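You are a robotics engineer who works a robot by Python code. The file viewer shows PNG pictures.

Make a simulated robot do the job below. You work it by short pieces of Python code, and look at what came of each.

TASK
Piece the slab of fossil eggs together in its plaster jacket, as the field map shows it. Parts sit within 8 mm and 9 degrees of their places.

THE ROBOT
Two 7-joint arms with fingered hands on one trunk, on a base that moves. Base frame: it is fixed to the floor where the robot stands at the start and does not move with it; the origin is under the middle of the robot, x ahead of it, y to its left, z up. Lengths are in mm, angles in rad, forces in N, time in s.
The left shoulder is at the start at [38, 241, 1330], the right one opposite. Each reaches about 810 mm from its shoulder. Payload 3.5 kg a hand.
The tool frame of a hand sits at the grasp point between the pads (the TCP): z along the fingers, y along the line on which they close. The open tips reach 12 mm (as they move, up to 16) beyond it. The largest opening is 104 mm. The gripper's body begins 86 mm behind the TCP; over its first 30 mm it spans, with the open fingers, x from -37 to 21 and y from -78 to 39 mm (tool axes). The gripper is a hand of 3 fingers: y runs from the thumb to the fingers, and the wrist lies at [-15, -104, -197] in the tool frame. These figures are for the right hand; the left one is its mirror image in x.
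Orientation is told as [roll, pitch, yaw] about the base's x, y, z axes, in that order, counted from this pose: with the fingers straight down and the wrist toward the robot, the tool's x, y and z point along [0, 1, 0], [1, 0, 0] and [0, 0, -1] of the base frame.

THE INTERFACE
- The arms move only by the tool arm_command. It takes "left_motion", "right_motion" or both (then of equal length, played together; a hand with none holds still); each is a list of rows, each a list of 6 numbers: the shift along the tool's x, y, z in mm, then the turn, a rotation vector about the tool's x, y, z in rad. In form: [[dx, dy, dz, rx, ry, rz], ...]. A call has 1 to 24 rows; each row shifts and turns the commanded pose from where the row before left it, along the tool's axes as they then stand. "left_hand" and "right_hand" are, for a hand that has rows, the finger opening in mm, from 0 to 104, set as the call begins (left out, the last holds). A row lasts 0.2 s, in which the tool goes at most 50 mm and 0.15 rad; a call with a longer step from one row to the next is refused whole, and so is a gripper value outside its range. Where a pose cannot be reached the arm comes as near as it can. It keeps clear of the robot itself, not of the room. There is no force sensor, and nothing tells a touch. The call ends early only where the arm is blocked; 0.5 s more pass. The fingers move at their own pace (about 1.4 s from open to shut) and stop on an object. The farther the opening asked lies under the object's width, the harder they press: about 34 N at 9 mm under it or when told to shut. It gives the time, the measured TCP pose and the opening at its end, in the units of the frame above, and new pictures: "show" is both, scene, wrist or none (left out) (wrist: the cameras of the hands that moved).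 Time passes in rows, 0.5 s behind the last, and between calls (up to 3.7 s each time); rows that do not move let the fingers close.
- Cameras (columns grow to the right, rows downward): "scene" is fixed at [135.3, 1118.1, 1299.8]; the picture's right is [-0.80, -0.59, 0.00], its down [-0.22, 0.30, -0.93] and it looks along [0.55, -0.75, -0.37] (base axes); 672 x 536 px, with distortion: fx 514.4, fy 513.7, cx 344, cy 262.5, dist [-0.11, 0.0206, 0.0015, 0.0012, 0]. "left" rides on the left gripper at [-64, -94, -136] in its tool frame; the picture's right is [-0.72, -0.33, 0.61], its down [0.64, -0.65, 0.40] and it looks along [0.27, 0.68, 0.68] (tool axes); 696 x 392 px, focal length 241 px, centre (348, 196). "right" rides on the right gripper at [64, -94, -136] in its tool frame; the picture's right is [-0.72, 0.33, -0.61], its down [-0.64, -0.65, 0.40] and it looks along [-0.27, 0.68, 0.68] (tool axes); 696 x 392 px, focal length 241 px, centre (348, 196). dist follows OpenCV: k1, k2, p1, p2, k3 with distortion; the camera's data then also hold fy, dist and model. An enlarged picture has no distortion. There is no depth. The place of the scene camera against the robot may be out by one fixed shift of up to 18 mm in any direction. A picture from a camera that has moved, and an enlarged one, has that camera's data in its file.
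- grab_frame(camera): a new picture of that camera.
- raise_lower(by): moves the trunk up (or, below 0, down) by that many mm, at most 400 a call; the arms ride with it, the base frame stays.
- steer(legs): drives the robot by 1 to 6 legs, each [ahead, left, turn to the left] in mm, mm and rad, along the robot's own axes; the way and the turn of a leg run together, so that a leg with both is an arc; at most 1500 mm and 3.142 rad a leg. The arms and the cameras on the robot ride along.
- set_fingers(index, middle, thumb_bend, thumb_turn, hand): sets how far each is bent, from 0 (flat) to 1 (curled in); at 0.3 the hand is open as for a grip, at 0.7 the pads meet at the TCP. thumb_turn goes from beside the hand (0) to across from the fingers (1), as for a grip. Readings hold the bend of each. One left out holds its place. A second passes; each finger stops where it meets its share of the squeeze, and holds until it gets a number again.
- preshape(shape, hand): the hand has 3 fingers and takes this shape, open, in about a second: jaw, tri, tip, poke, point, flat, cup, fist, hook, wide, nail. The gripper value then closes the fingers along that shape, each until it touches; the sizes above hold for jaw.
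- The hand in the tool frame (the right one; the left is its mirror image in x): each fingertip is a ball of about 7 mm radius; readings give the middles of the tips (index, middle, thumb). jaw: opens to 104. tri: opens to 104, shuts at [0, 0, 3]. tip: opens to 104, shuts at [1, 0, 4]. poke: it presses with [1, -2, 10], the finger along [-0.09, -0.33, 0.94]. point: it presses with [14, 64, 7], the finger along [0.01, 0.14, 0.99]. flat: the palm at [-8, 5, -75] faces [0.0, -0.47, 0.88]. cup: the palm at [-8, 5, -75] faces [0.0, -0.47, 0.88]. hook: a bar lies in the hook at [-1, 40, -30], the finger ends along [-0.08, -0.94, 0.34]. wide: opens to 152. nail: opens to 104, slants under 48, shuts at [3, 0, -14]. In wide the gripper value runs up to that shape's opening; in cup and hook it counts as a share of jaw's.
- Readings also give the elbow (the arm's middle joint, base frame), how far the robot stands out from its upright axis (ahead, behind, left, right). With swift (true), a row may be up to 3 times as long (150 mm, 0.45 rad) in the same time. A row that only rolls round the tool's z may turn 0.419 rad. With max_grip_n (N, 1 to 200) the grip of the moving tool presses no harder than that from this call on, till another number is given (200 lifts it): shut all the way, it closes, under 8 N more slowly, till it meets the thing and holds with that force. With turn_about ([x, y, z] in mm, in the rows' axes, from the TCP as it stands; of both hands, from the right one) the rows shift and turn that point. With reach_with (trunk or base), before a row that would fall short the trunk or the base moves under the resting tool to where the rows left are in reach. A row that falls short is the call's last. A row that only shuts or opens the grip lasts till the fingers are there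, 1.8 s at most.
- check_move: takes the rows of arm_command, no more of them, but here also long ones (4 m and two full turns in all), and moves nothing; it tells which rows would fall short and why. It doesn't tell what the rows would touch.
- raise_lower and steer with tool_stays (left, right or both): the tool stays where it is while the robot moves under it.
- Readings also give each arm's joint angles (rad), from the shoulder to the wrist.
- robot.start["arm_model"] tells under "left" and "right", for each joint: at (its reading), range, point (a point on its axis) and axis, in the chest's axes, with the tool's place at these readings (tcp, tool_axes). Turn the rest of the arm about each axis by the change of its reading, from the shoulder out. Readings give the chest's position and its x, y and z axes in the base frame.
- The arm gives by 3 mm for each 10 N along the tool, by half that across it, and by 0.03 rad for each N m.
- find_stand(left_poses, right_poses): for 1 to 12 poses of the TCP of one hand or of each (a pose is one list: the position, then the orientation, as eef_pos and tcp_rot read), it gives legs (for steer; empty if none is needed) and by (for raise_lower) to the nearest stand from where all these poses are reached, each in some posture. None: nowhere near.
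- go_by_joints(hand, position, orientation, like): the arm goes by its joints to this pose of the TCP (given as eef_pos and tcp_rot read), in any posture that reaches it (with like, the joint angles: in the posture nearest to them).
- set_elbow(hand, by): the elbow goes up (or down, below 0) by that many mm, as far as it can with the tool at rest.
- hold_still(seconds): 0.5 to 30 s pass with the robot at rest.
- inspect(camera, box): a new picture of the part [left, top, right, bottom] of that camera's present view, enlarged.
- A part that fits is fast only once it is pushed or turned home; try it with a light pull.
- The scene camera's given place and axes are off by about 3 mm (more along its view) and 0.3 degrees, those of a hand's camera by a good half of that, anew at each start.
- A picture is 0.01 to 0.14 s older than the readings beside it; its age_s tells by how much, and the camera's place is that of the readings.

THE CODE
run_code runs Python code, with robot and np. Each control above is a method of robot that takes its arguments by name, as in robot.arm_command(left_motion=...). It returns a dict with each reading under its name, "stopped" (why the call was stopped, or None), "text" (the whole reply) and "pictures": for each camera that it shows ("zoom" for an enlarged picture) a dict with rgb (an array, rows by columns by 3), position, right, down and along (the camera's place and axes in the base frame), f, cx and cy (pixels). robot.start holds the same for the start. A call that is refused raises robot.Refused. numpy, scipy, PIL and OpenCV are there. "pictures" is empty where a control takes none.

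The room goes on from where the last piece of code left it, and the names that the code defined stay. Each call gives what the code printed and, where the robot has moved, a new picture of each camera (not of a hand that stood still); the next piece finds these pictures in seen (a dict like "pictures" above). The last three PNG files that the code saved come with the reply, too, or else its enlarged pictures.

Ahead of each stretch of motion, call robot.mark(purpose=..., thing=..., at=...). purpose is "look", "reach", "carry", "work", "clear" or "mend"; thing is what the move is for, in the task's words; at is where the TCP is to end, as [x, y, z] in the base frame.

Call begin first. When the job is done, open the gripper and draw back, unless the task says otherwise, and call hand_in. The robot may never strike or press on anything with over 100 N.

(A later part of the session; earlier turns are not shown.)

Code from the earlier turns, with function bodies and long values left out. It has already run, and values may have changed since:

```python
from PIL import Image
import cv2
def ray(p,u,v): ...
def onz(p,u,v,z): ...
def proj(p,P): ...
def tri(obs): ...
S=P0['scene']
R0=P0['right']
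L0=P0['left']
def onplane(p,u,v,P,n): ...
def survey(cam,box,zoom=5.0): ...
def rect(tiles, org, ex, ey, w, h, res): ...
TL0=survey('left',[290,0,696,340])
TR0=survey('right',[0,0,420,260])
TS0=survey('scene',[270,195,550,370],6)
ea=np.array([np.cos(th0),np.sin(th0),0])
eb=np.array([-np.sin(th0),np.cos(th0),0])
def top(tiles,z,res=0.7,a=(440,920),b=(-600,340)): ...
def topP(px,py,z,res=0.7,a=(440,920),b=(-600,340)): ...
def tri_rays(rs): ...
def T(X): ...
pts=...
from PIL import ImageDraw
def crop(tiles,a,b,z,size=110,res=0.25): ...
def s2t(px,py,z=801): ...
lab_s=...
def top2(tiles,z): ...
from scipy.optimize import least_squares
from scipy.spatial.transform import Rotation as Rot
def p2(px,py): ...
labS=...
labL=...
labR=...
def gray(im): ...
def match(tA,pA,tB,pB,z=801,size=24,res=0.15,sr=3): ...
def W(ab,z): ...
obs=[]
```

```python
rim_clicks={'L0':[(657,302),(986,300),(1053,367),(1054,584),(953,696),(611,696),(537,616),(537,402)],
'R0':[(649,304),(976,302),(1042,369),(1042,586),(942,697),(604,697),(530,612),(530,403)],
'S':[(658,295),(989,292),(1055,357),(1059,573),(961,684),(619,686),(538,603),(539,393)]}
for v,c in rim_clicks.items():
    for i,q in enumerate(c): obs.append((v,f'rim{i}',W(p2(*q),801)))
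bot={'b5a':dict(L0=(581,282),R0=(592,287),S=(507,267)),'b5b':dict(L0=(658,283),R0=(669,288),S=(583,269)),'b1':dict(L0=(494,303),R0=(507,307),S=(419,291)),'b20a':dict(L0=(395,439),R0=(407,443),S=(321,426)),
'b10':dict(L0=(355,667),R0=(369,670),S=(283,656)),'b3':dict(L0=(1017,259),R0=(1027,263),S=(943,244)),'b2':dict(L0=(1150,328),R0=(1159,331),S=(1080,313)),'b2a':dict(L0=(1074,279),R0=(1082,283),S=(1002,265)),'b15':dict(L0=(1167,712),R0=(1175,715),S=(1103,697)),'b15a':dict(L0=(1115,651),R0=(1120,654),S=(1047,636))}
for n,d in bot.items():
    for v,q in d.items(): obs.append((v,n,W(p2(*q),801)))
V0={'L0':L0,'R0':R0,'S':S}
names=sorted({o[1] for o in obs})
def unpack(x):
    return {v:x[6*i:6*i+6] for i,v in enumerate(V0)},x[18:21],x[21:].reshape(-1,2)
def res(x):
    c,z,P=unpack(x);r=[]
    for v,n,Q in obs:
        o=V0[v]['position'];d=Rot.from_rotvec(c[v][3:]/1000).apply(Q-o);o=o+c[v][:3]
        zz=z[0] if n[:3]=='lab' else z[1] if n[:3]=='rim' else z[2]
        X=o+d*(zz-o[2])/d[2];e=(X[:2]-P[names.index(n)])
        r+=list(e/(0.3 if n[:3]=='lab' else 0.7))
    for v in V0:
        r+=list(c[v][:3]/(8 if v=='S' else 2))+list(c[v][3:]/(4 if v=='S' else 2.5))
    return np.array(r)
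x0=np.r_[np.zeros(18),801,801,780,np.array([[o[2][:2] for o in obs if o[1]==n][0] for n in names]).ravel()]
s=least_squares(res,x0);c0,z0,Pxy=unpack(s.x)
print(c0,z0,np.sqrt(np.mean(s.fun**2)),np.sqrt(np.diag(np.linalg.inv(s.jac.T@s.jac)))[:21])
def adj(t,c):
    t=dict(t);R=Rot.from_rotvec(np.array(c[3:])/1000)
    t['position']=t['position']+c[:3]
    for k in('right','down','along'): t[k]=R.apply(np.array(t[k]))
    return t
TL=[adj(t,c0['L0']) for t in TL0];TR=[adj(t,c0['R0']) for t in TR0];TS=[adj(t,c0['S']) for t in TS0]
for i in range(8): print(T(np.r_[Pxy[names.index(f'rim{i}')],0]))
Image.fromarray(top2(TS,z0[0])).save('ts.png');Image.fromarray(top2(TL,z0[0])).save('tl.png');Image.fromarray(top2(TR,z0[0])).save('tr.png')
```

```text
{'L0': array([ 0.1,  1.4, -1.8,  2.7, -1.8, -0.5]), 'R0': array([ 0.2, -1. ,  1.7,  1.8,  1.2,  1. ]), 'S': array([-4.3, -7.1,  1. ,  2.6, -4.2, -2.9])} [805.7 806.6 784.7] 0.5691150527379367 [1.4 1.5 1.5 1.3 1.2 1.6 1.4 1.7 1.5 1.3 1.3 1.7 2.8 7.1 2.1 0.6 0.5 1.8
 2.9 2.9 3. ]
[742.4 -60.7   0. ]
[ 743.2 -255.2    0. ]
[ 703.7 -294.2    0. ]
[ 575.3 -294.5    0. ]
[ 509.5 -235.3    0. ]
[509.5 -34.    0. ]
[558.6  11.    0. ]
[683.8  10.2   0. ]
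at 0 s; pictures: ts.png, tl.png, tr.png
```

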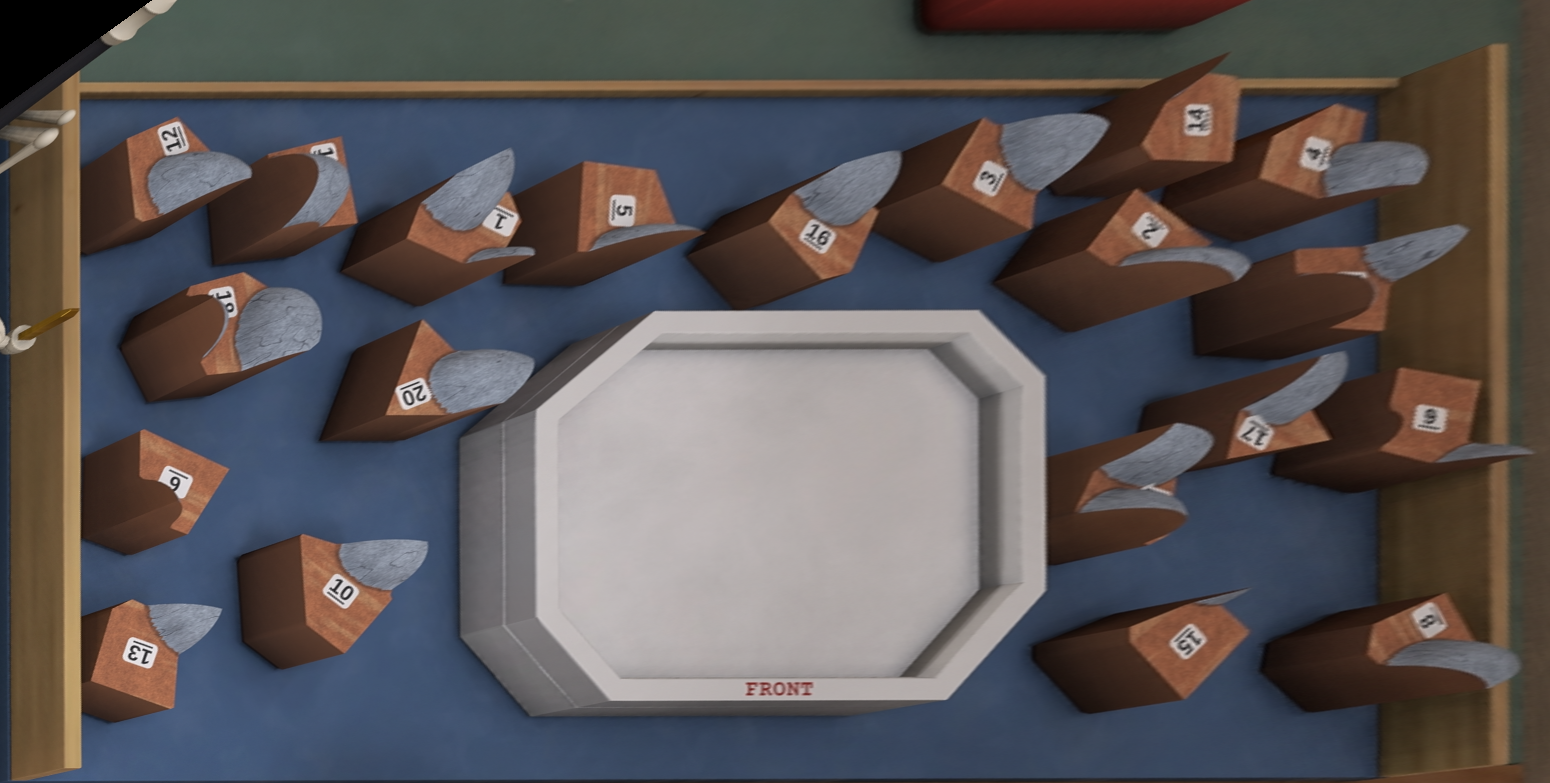

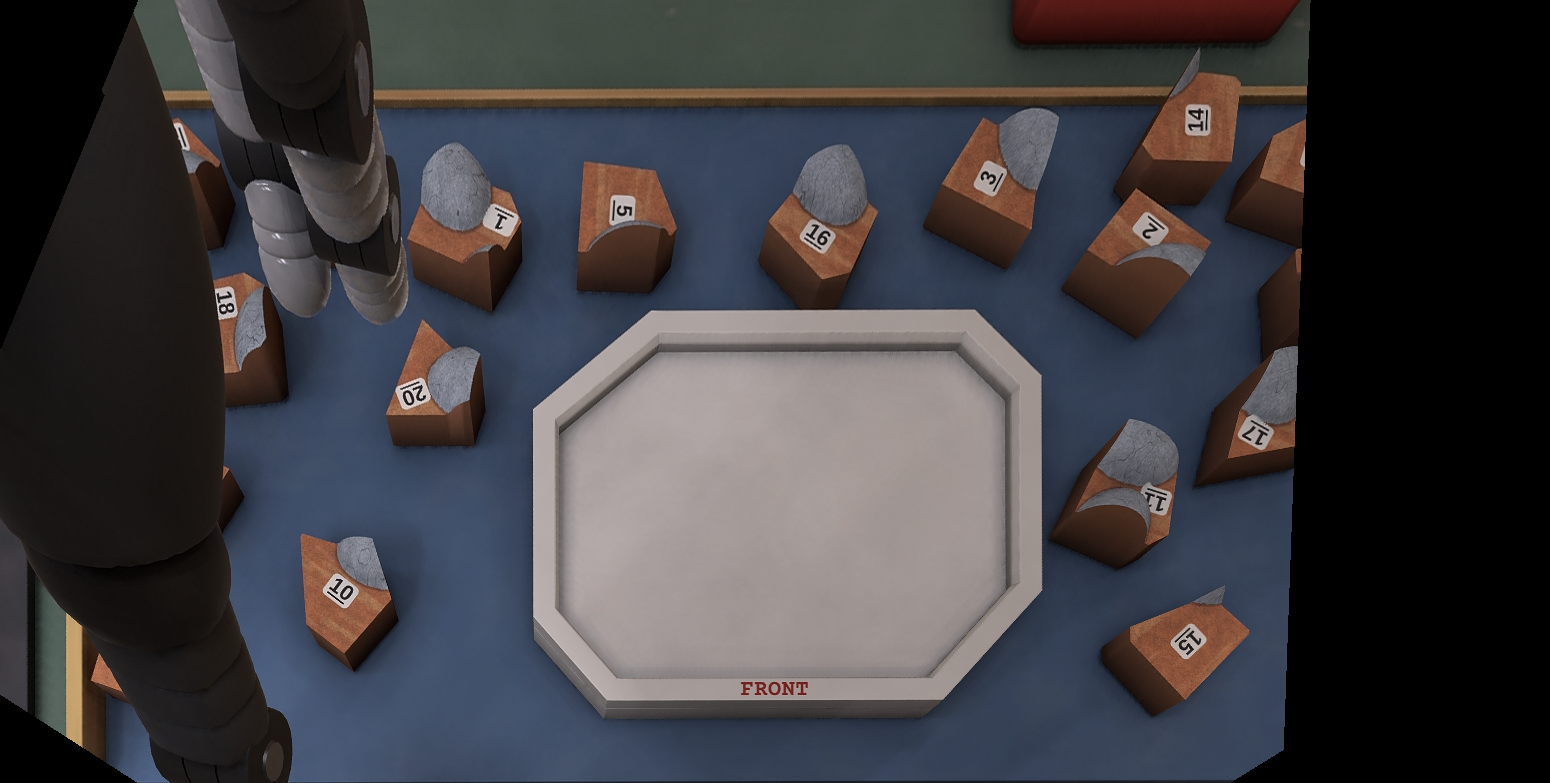

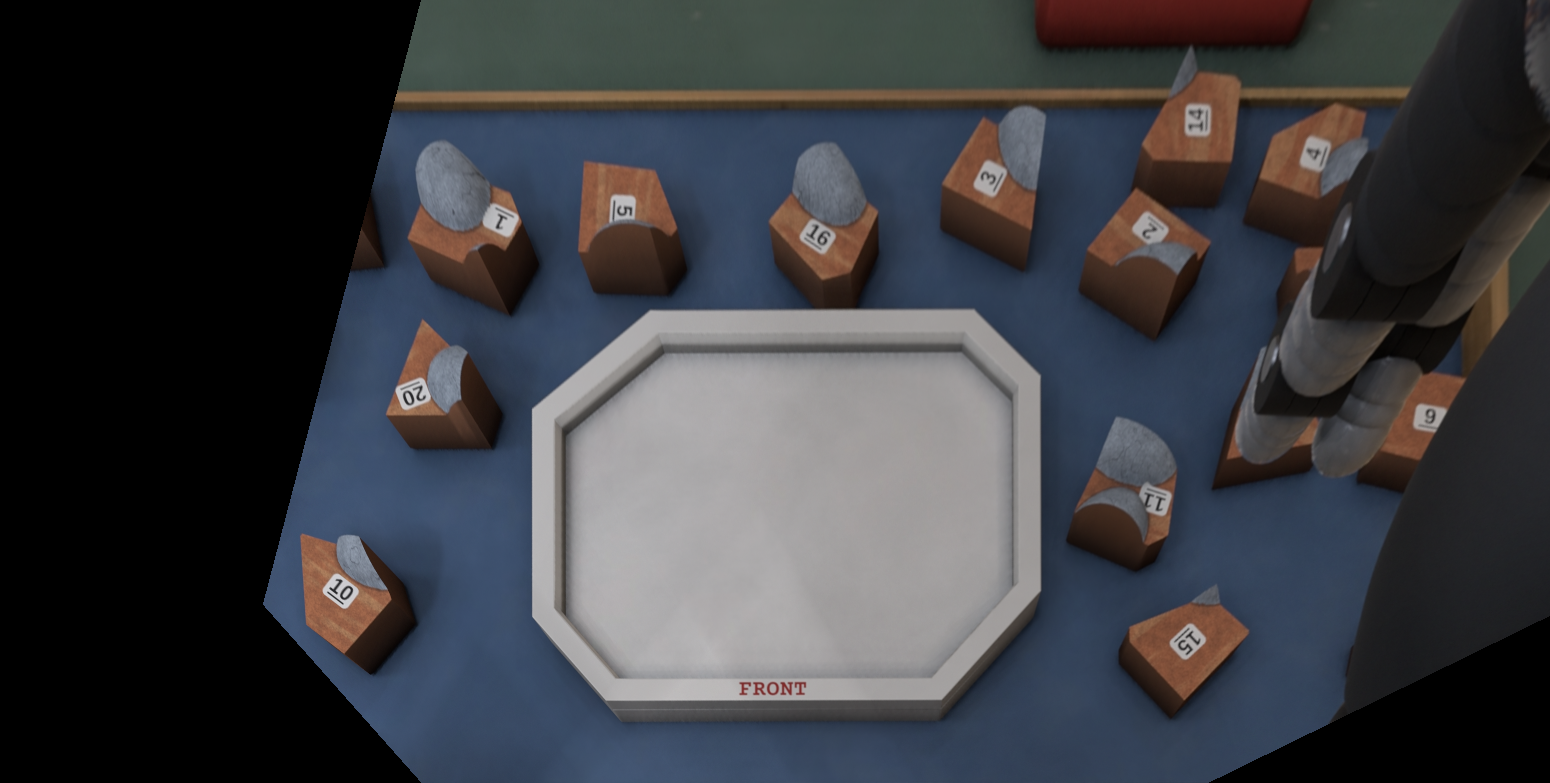

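```python
ZT=z0[0];ZM=z0[2]
ctr={12:(150,170),'a':(310,185),1:(465,225),5:(625,205),16:(822,228),3:(990,175),14:(1190,115),4:(1315,155),2:(1150,235),'b':(1345,285),17:(1275,415),'c':(1432,415),11:(1130,490),15:(1188,645),8:(1425,635),18:(235,320),20:(425,375),'d':(180,485),10:(342,592),13:(135,652)}
ctr={k:np.round(p2(*v)) for k,v in ctr.items()}
def gridcrop(tl,c,z,size=120,res=0.24,label=''):
    im=Image.fromarray(crop(tl,c[0],c[1],z,size,res));d=ImageDraw.Draw(im)
    d.text((4,4),label,fill=(255,255,0))
    return im
def sheet(items,cols,fn):
    w,h=items[0].size;rows=(len(items)+cols-1)//cols
    im=Image.new('RGB',(w*cols,h*rows))
    for i,t in enumerate(items): im.paste(t,((i%cols)*w,(i//cols)*h))
    im.save(fn)
def show3(keys,fn):
    sheet([gridcrop(tl,ctr[k],ZT,label=f'{k} {n} {ctr[k]}') for k in keys for n,tl in (('S',TS),('L',TL),('R',TR))],3,fn)
show3([1,5],'a.png');show3([16,3],'b.png');show3([14,2],'c.png')
```

```text
at 0 s; pictures: a.png, b.png, c.png
```

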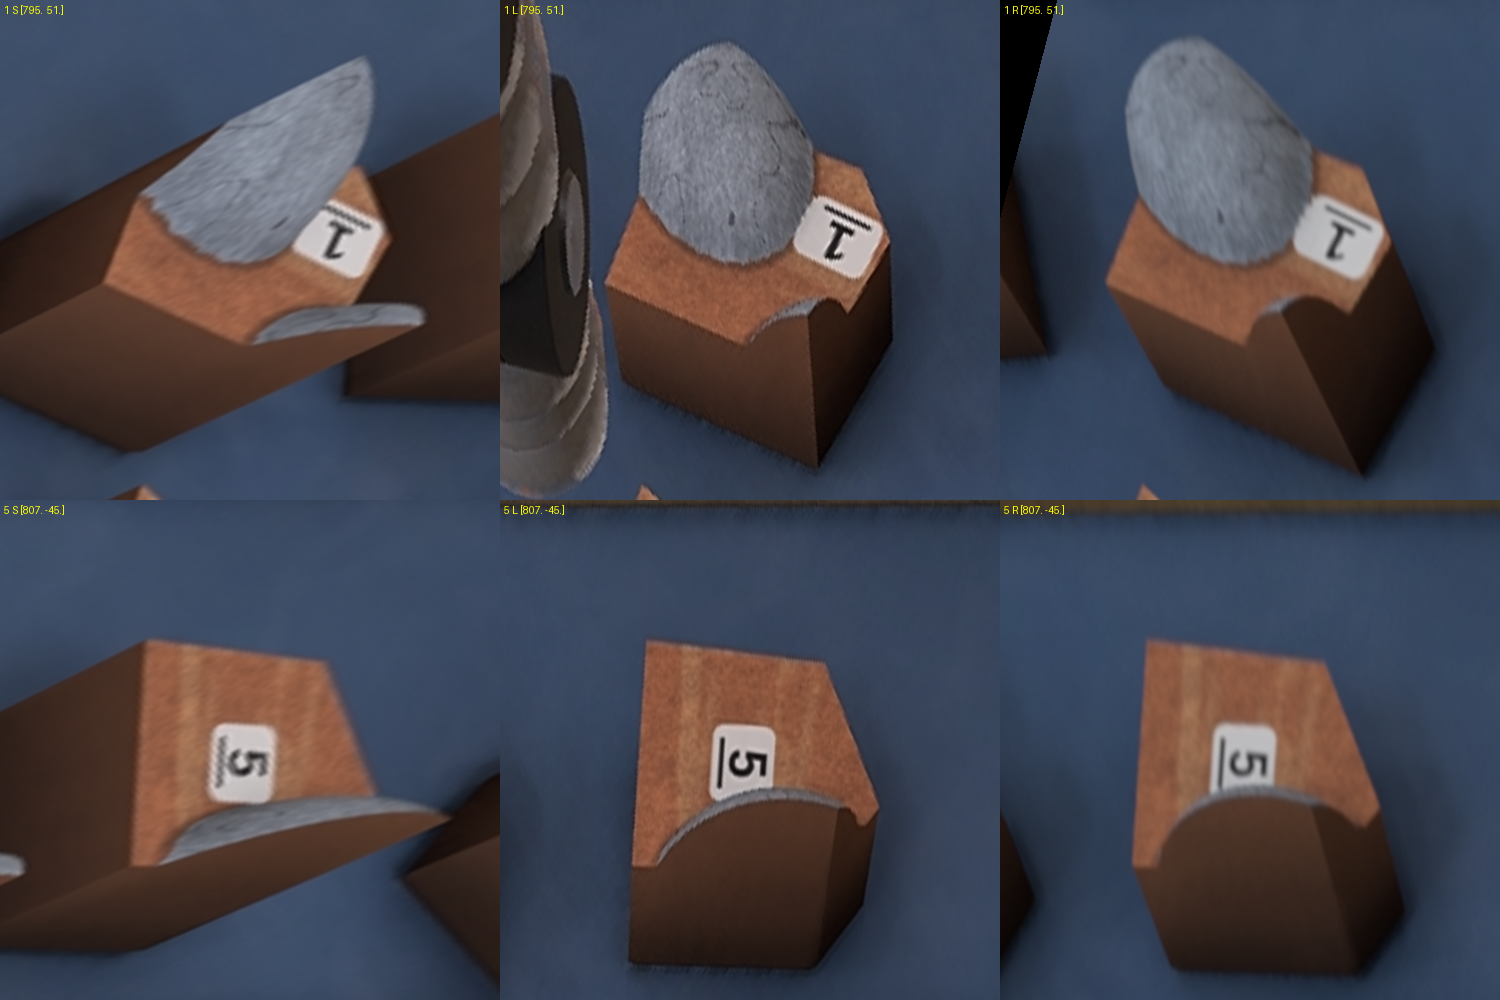

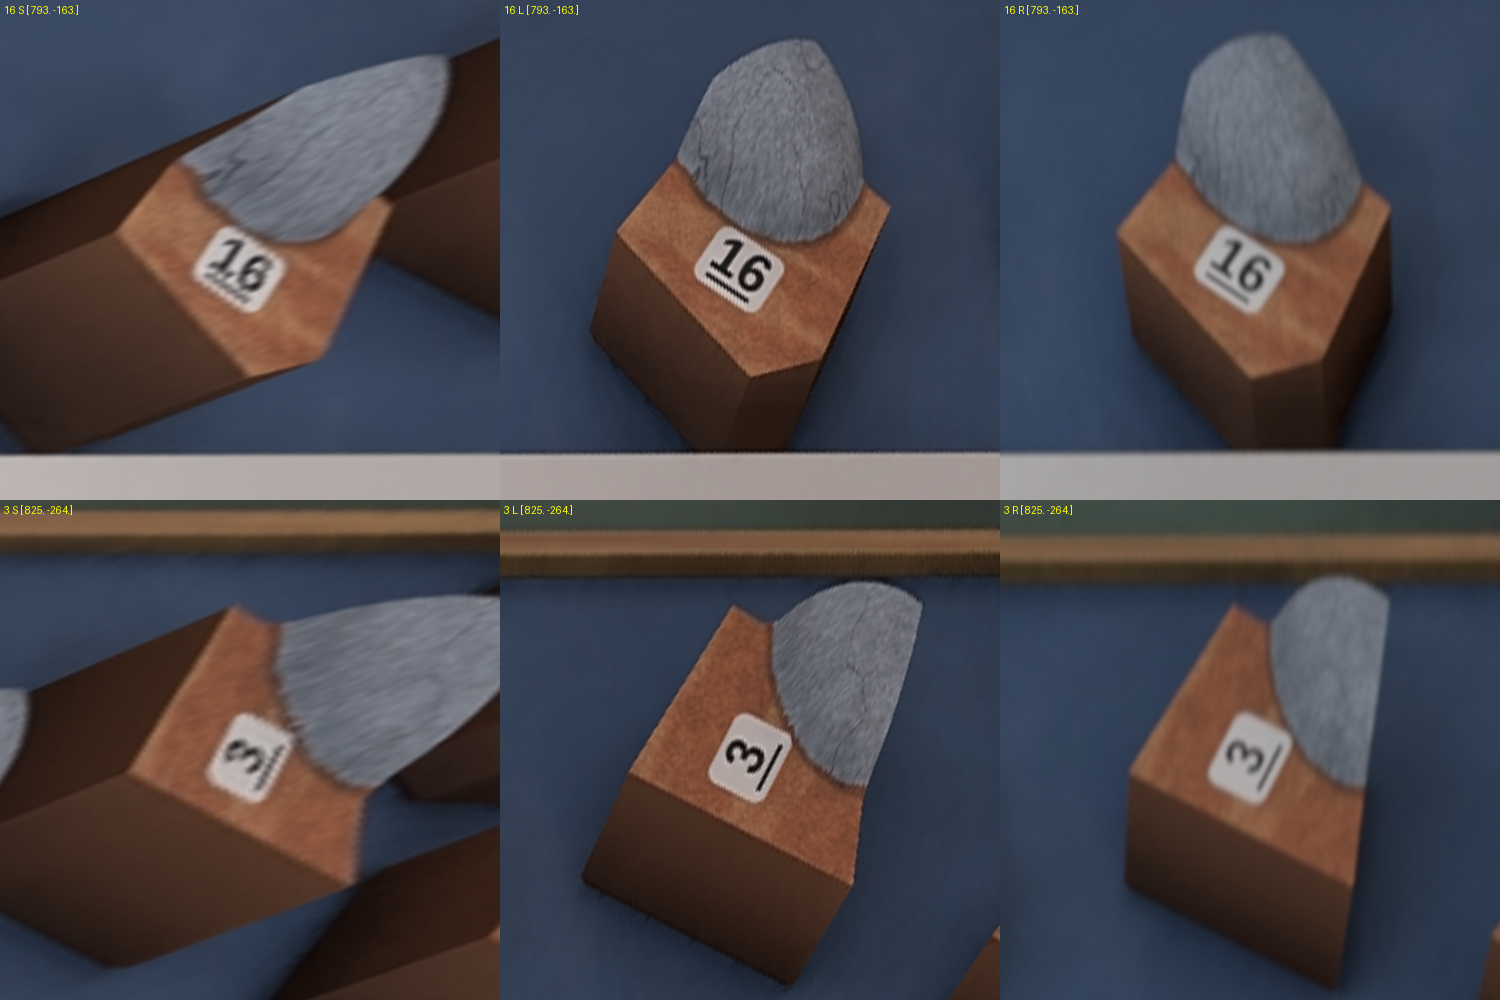

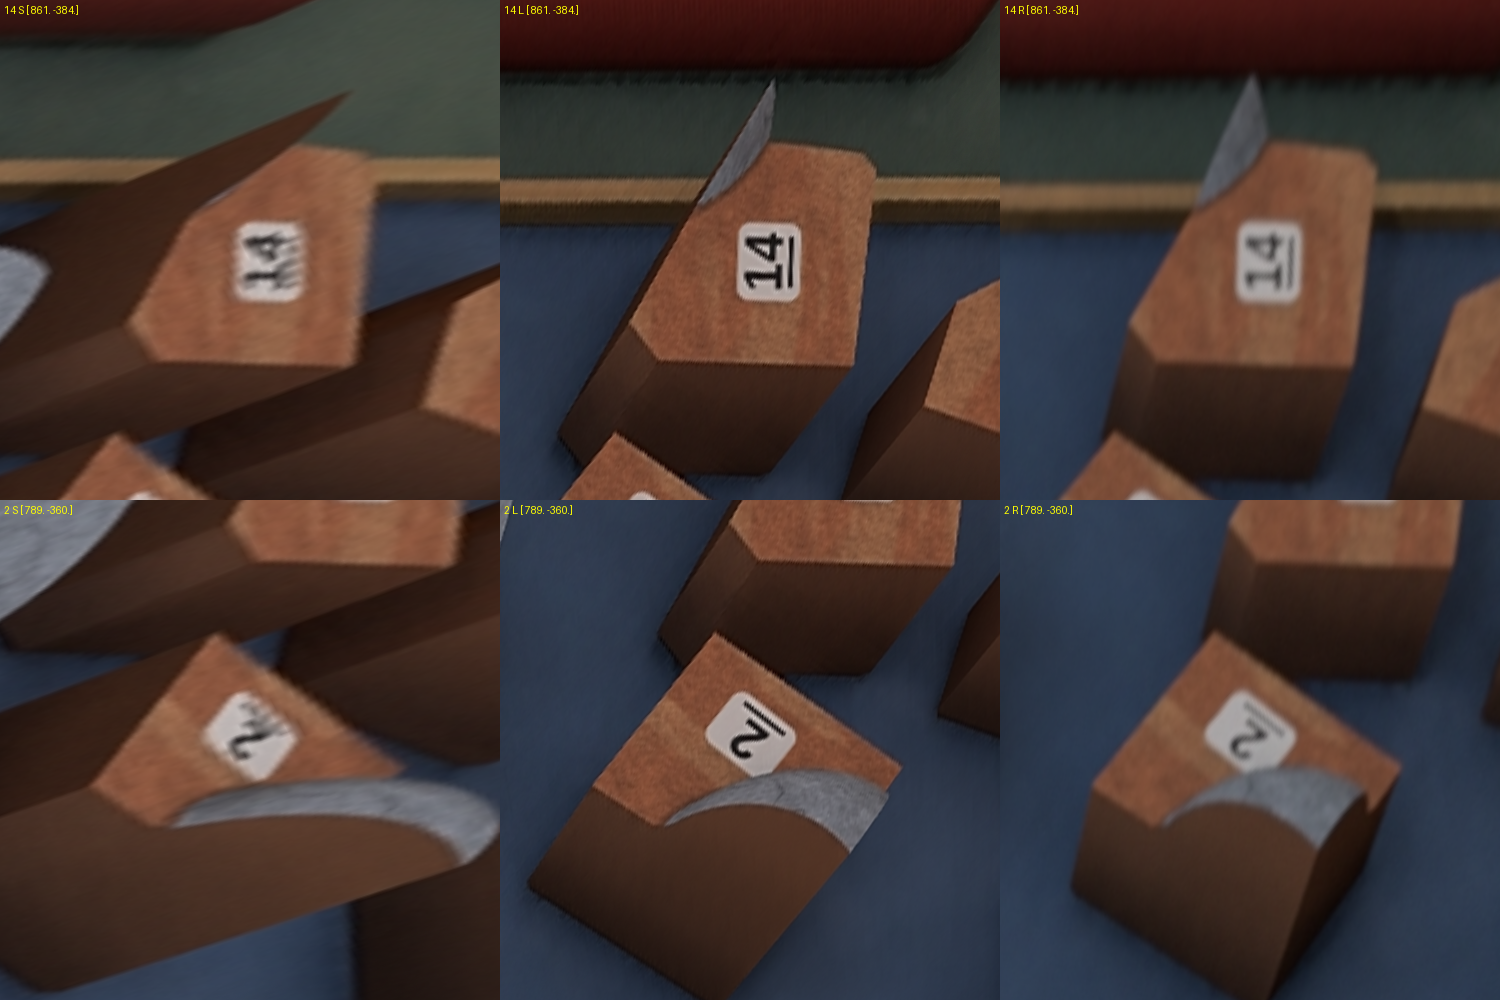

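```python
show3([20,10],'a.png');show3([11,15],'b.png');show3([4,17],'c.png')
```

```text
at 0 s; pictures: a.png, b.png, c.png
```

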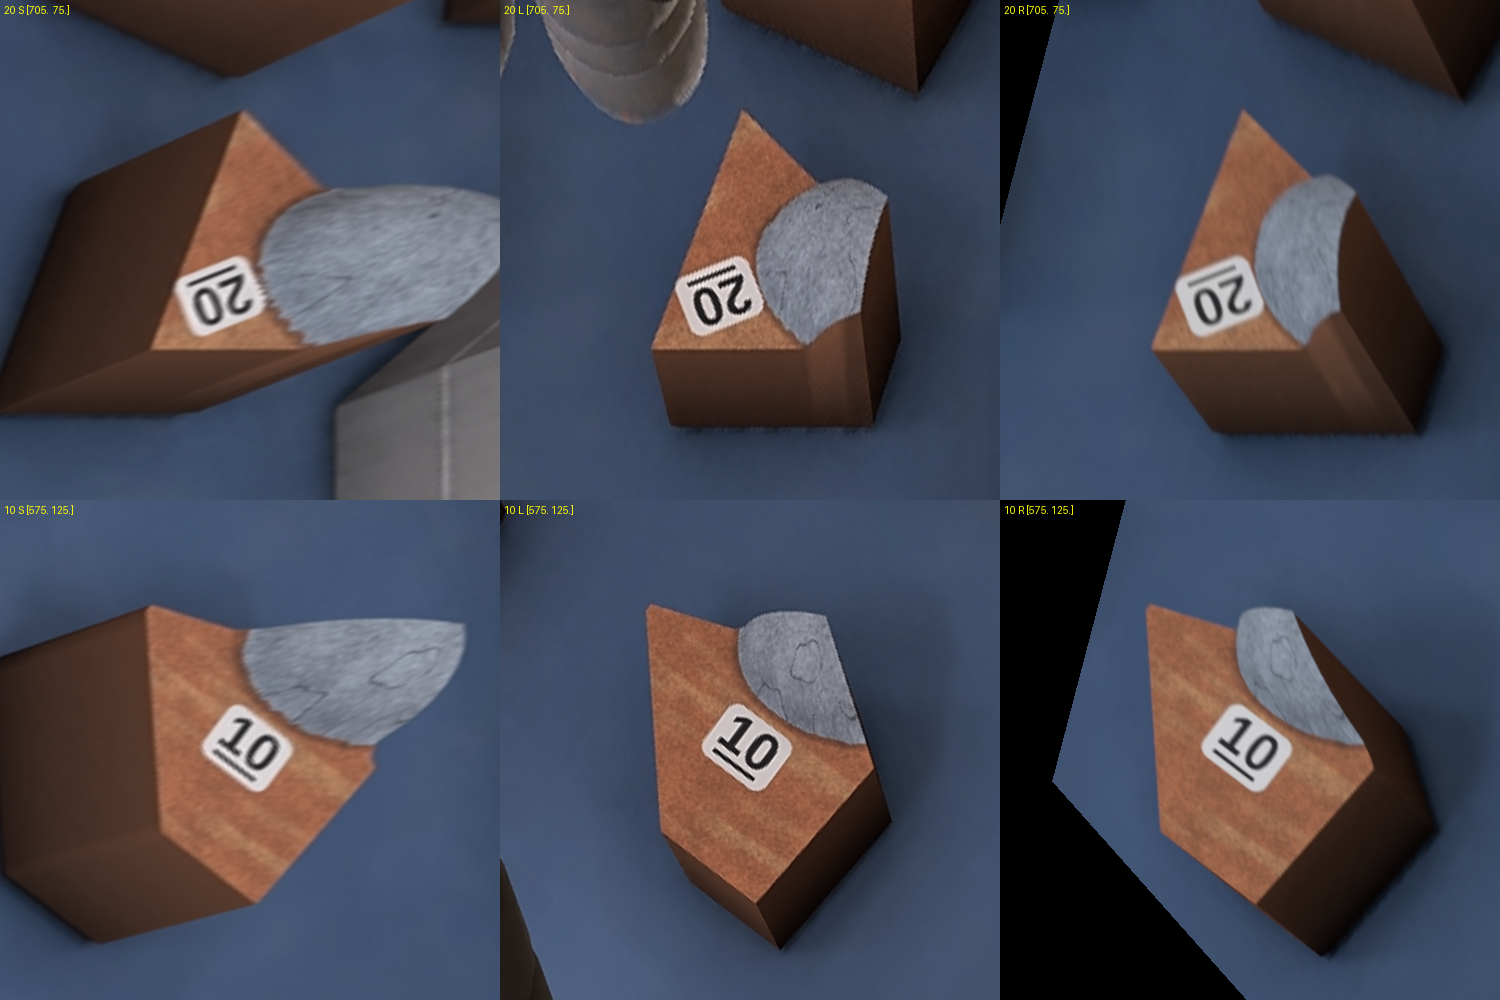

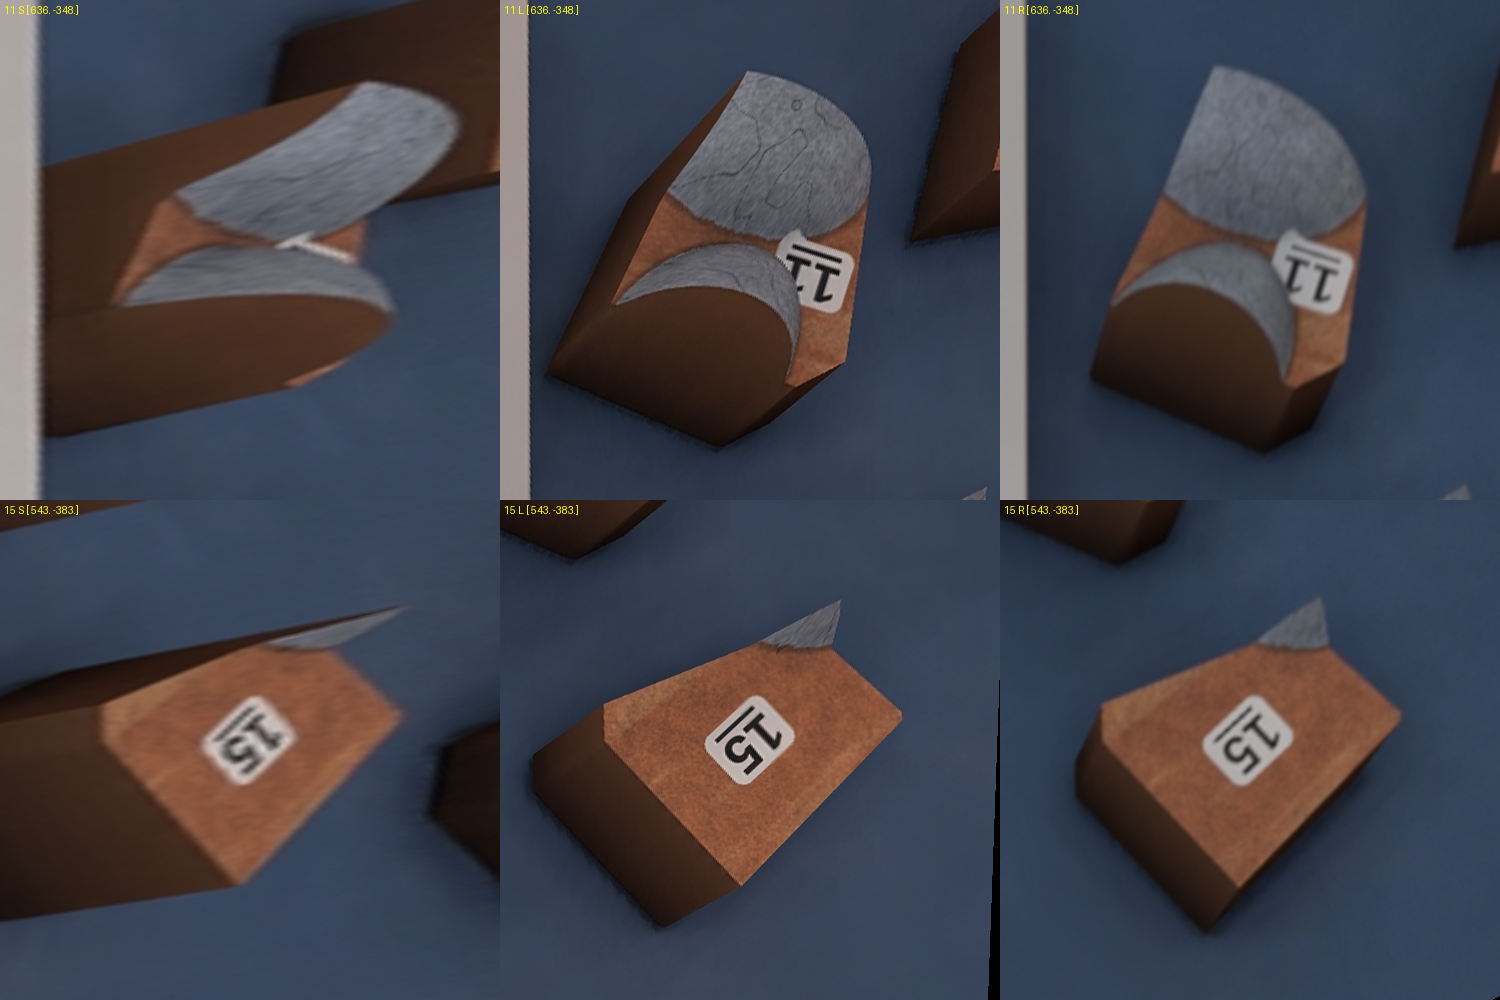

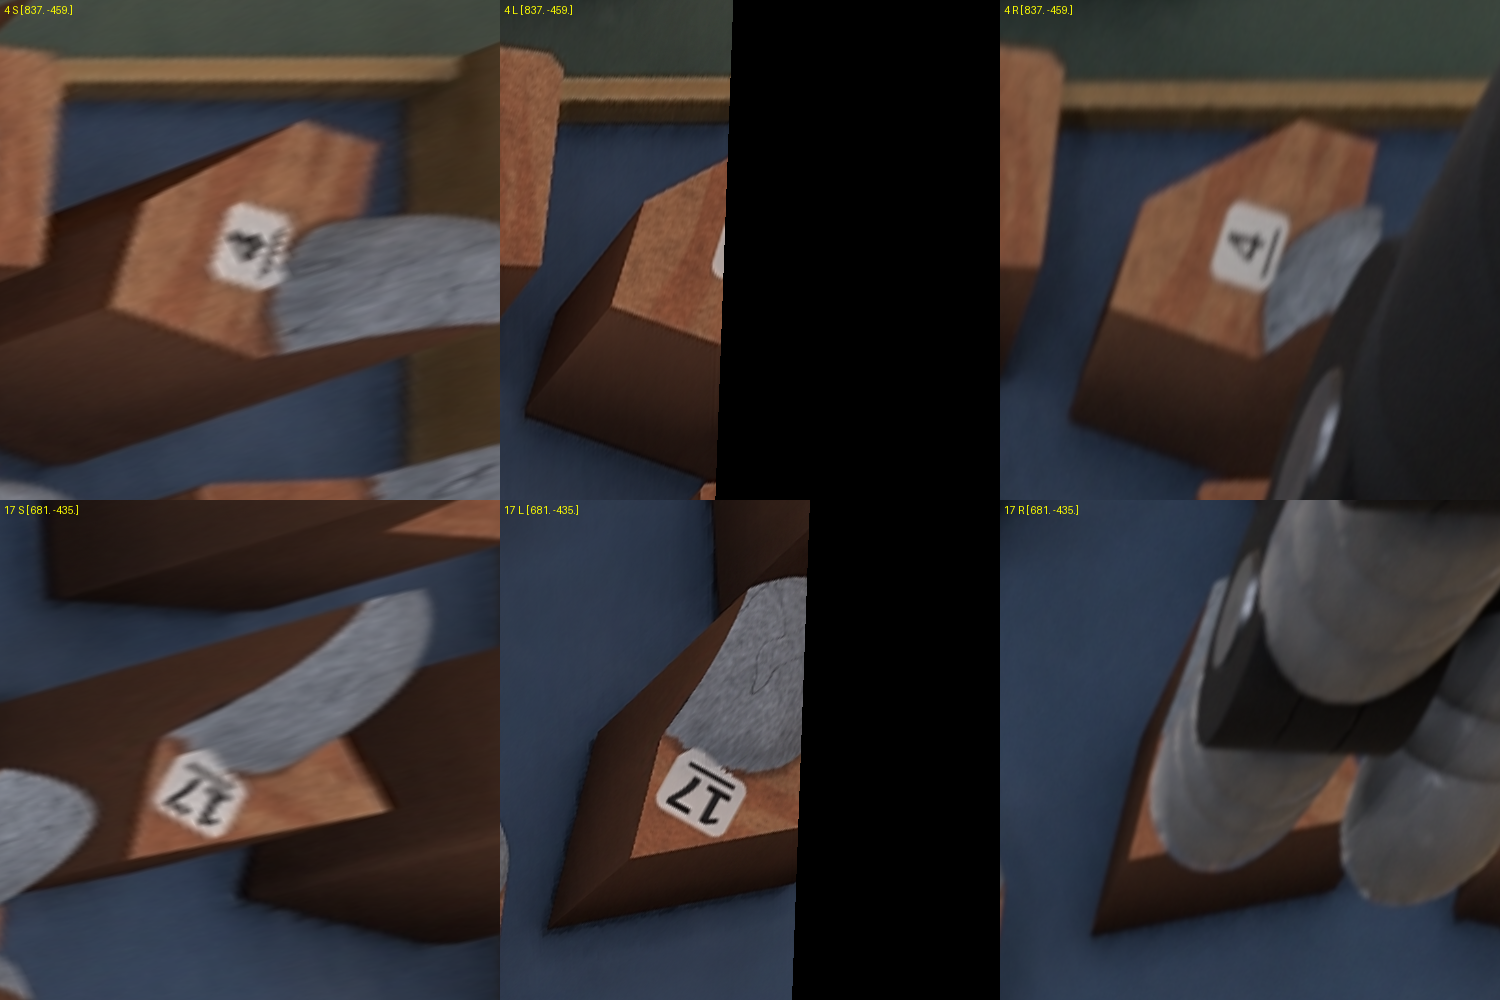

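```python
show3(['a',18],'a.png');show3(['b','c'],'b.png')
sheet([gridcrop(tl,ctr[k],ZT,label=f'{k} {n} {ctr[k]}') for k,n,tl in ((12,'S',TS),('d','S',TS),(13,'S',TS),(8,'S',TS),('d','L',TL),(13,'L',TL))],3,'c.png')
```

```text
at 0 s; pictures: a.png, b.png, c.png
```

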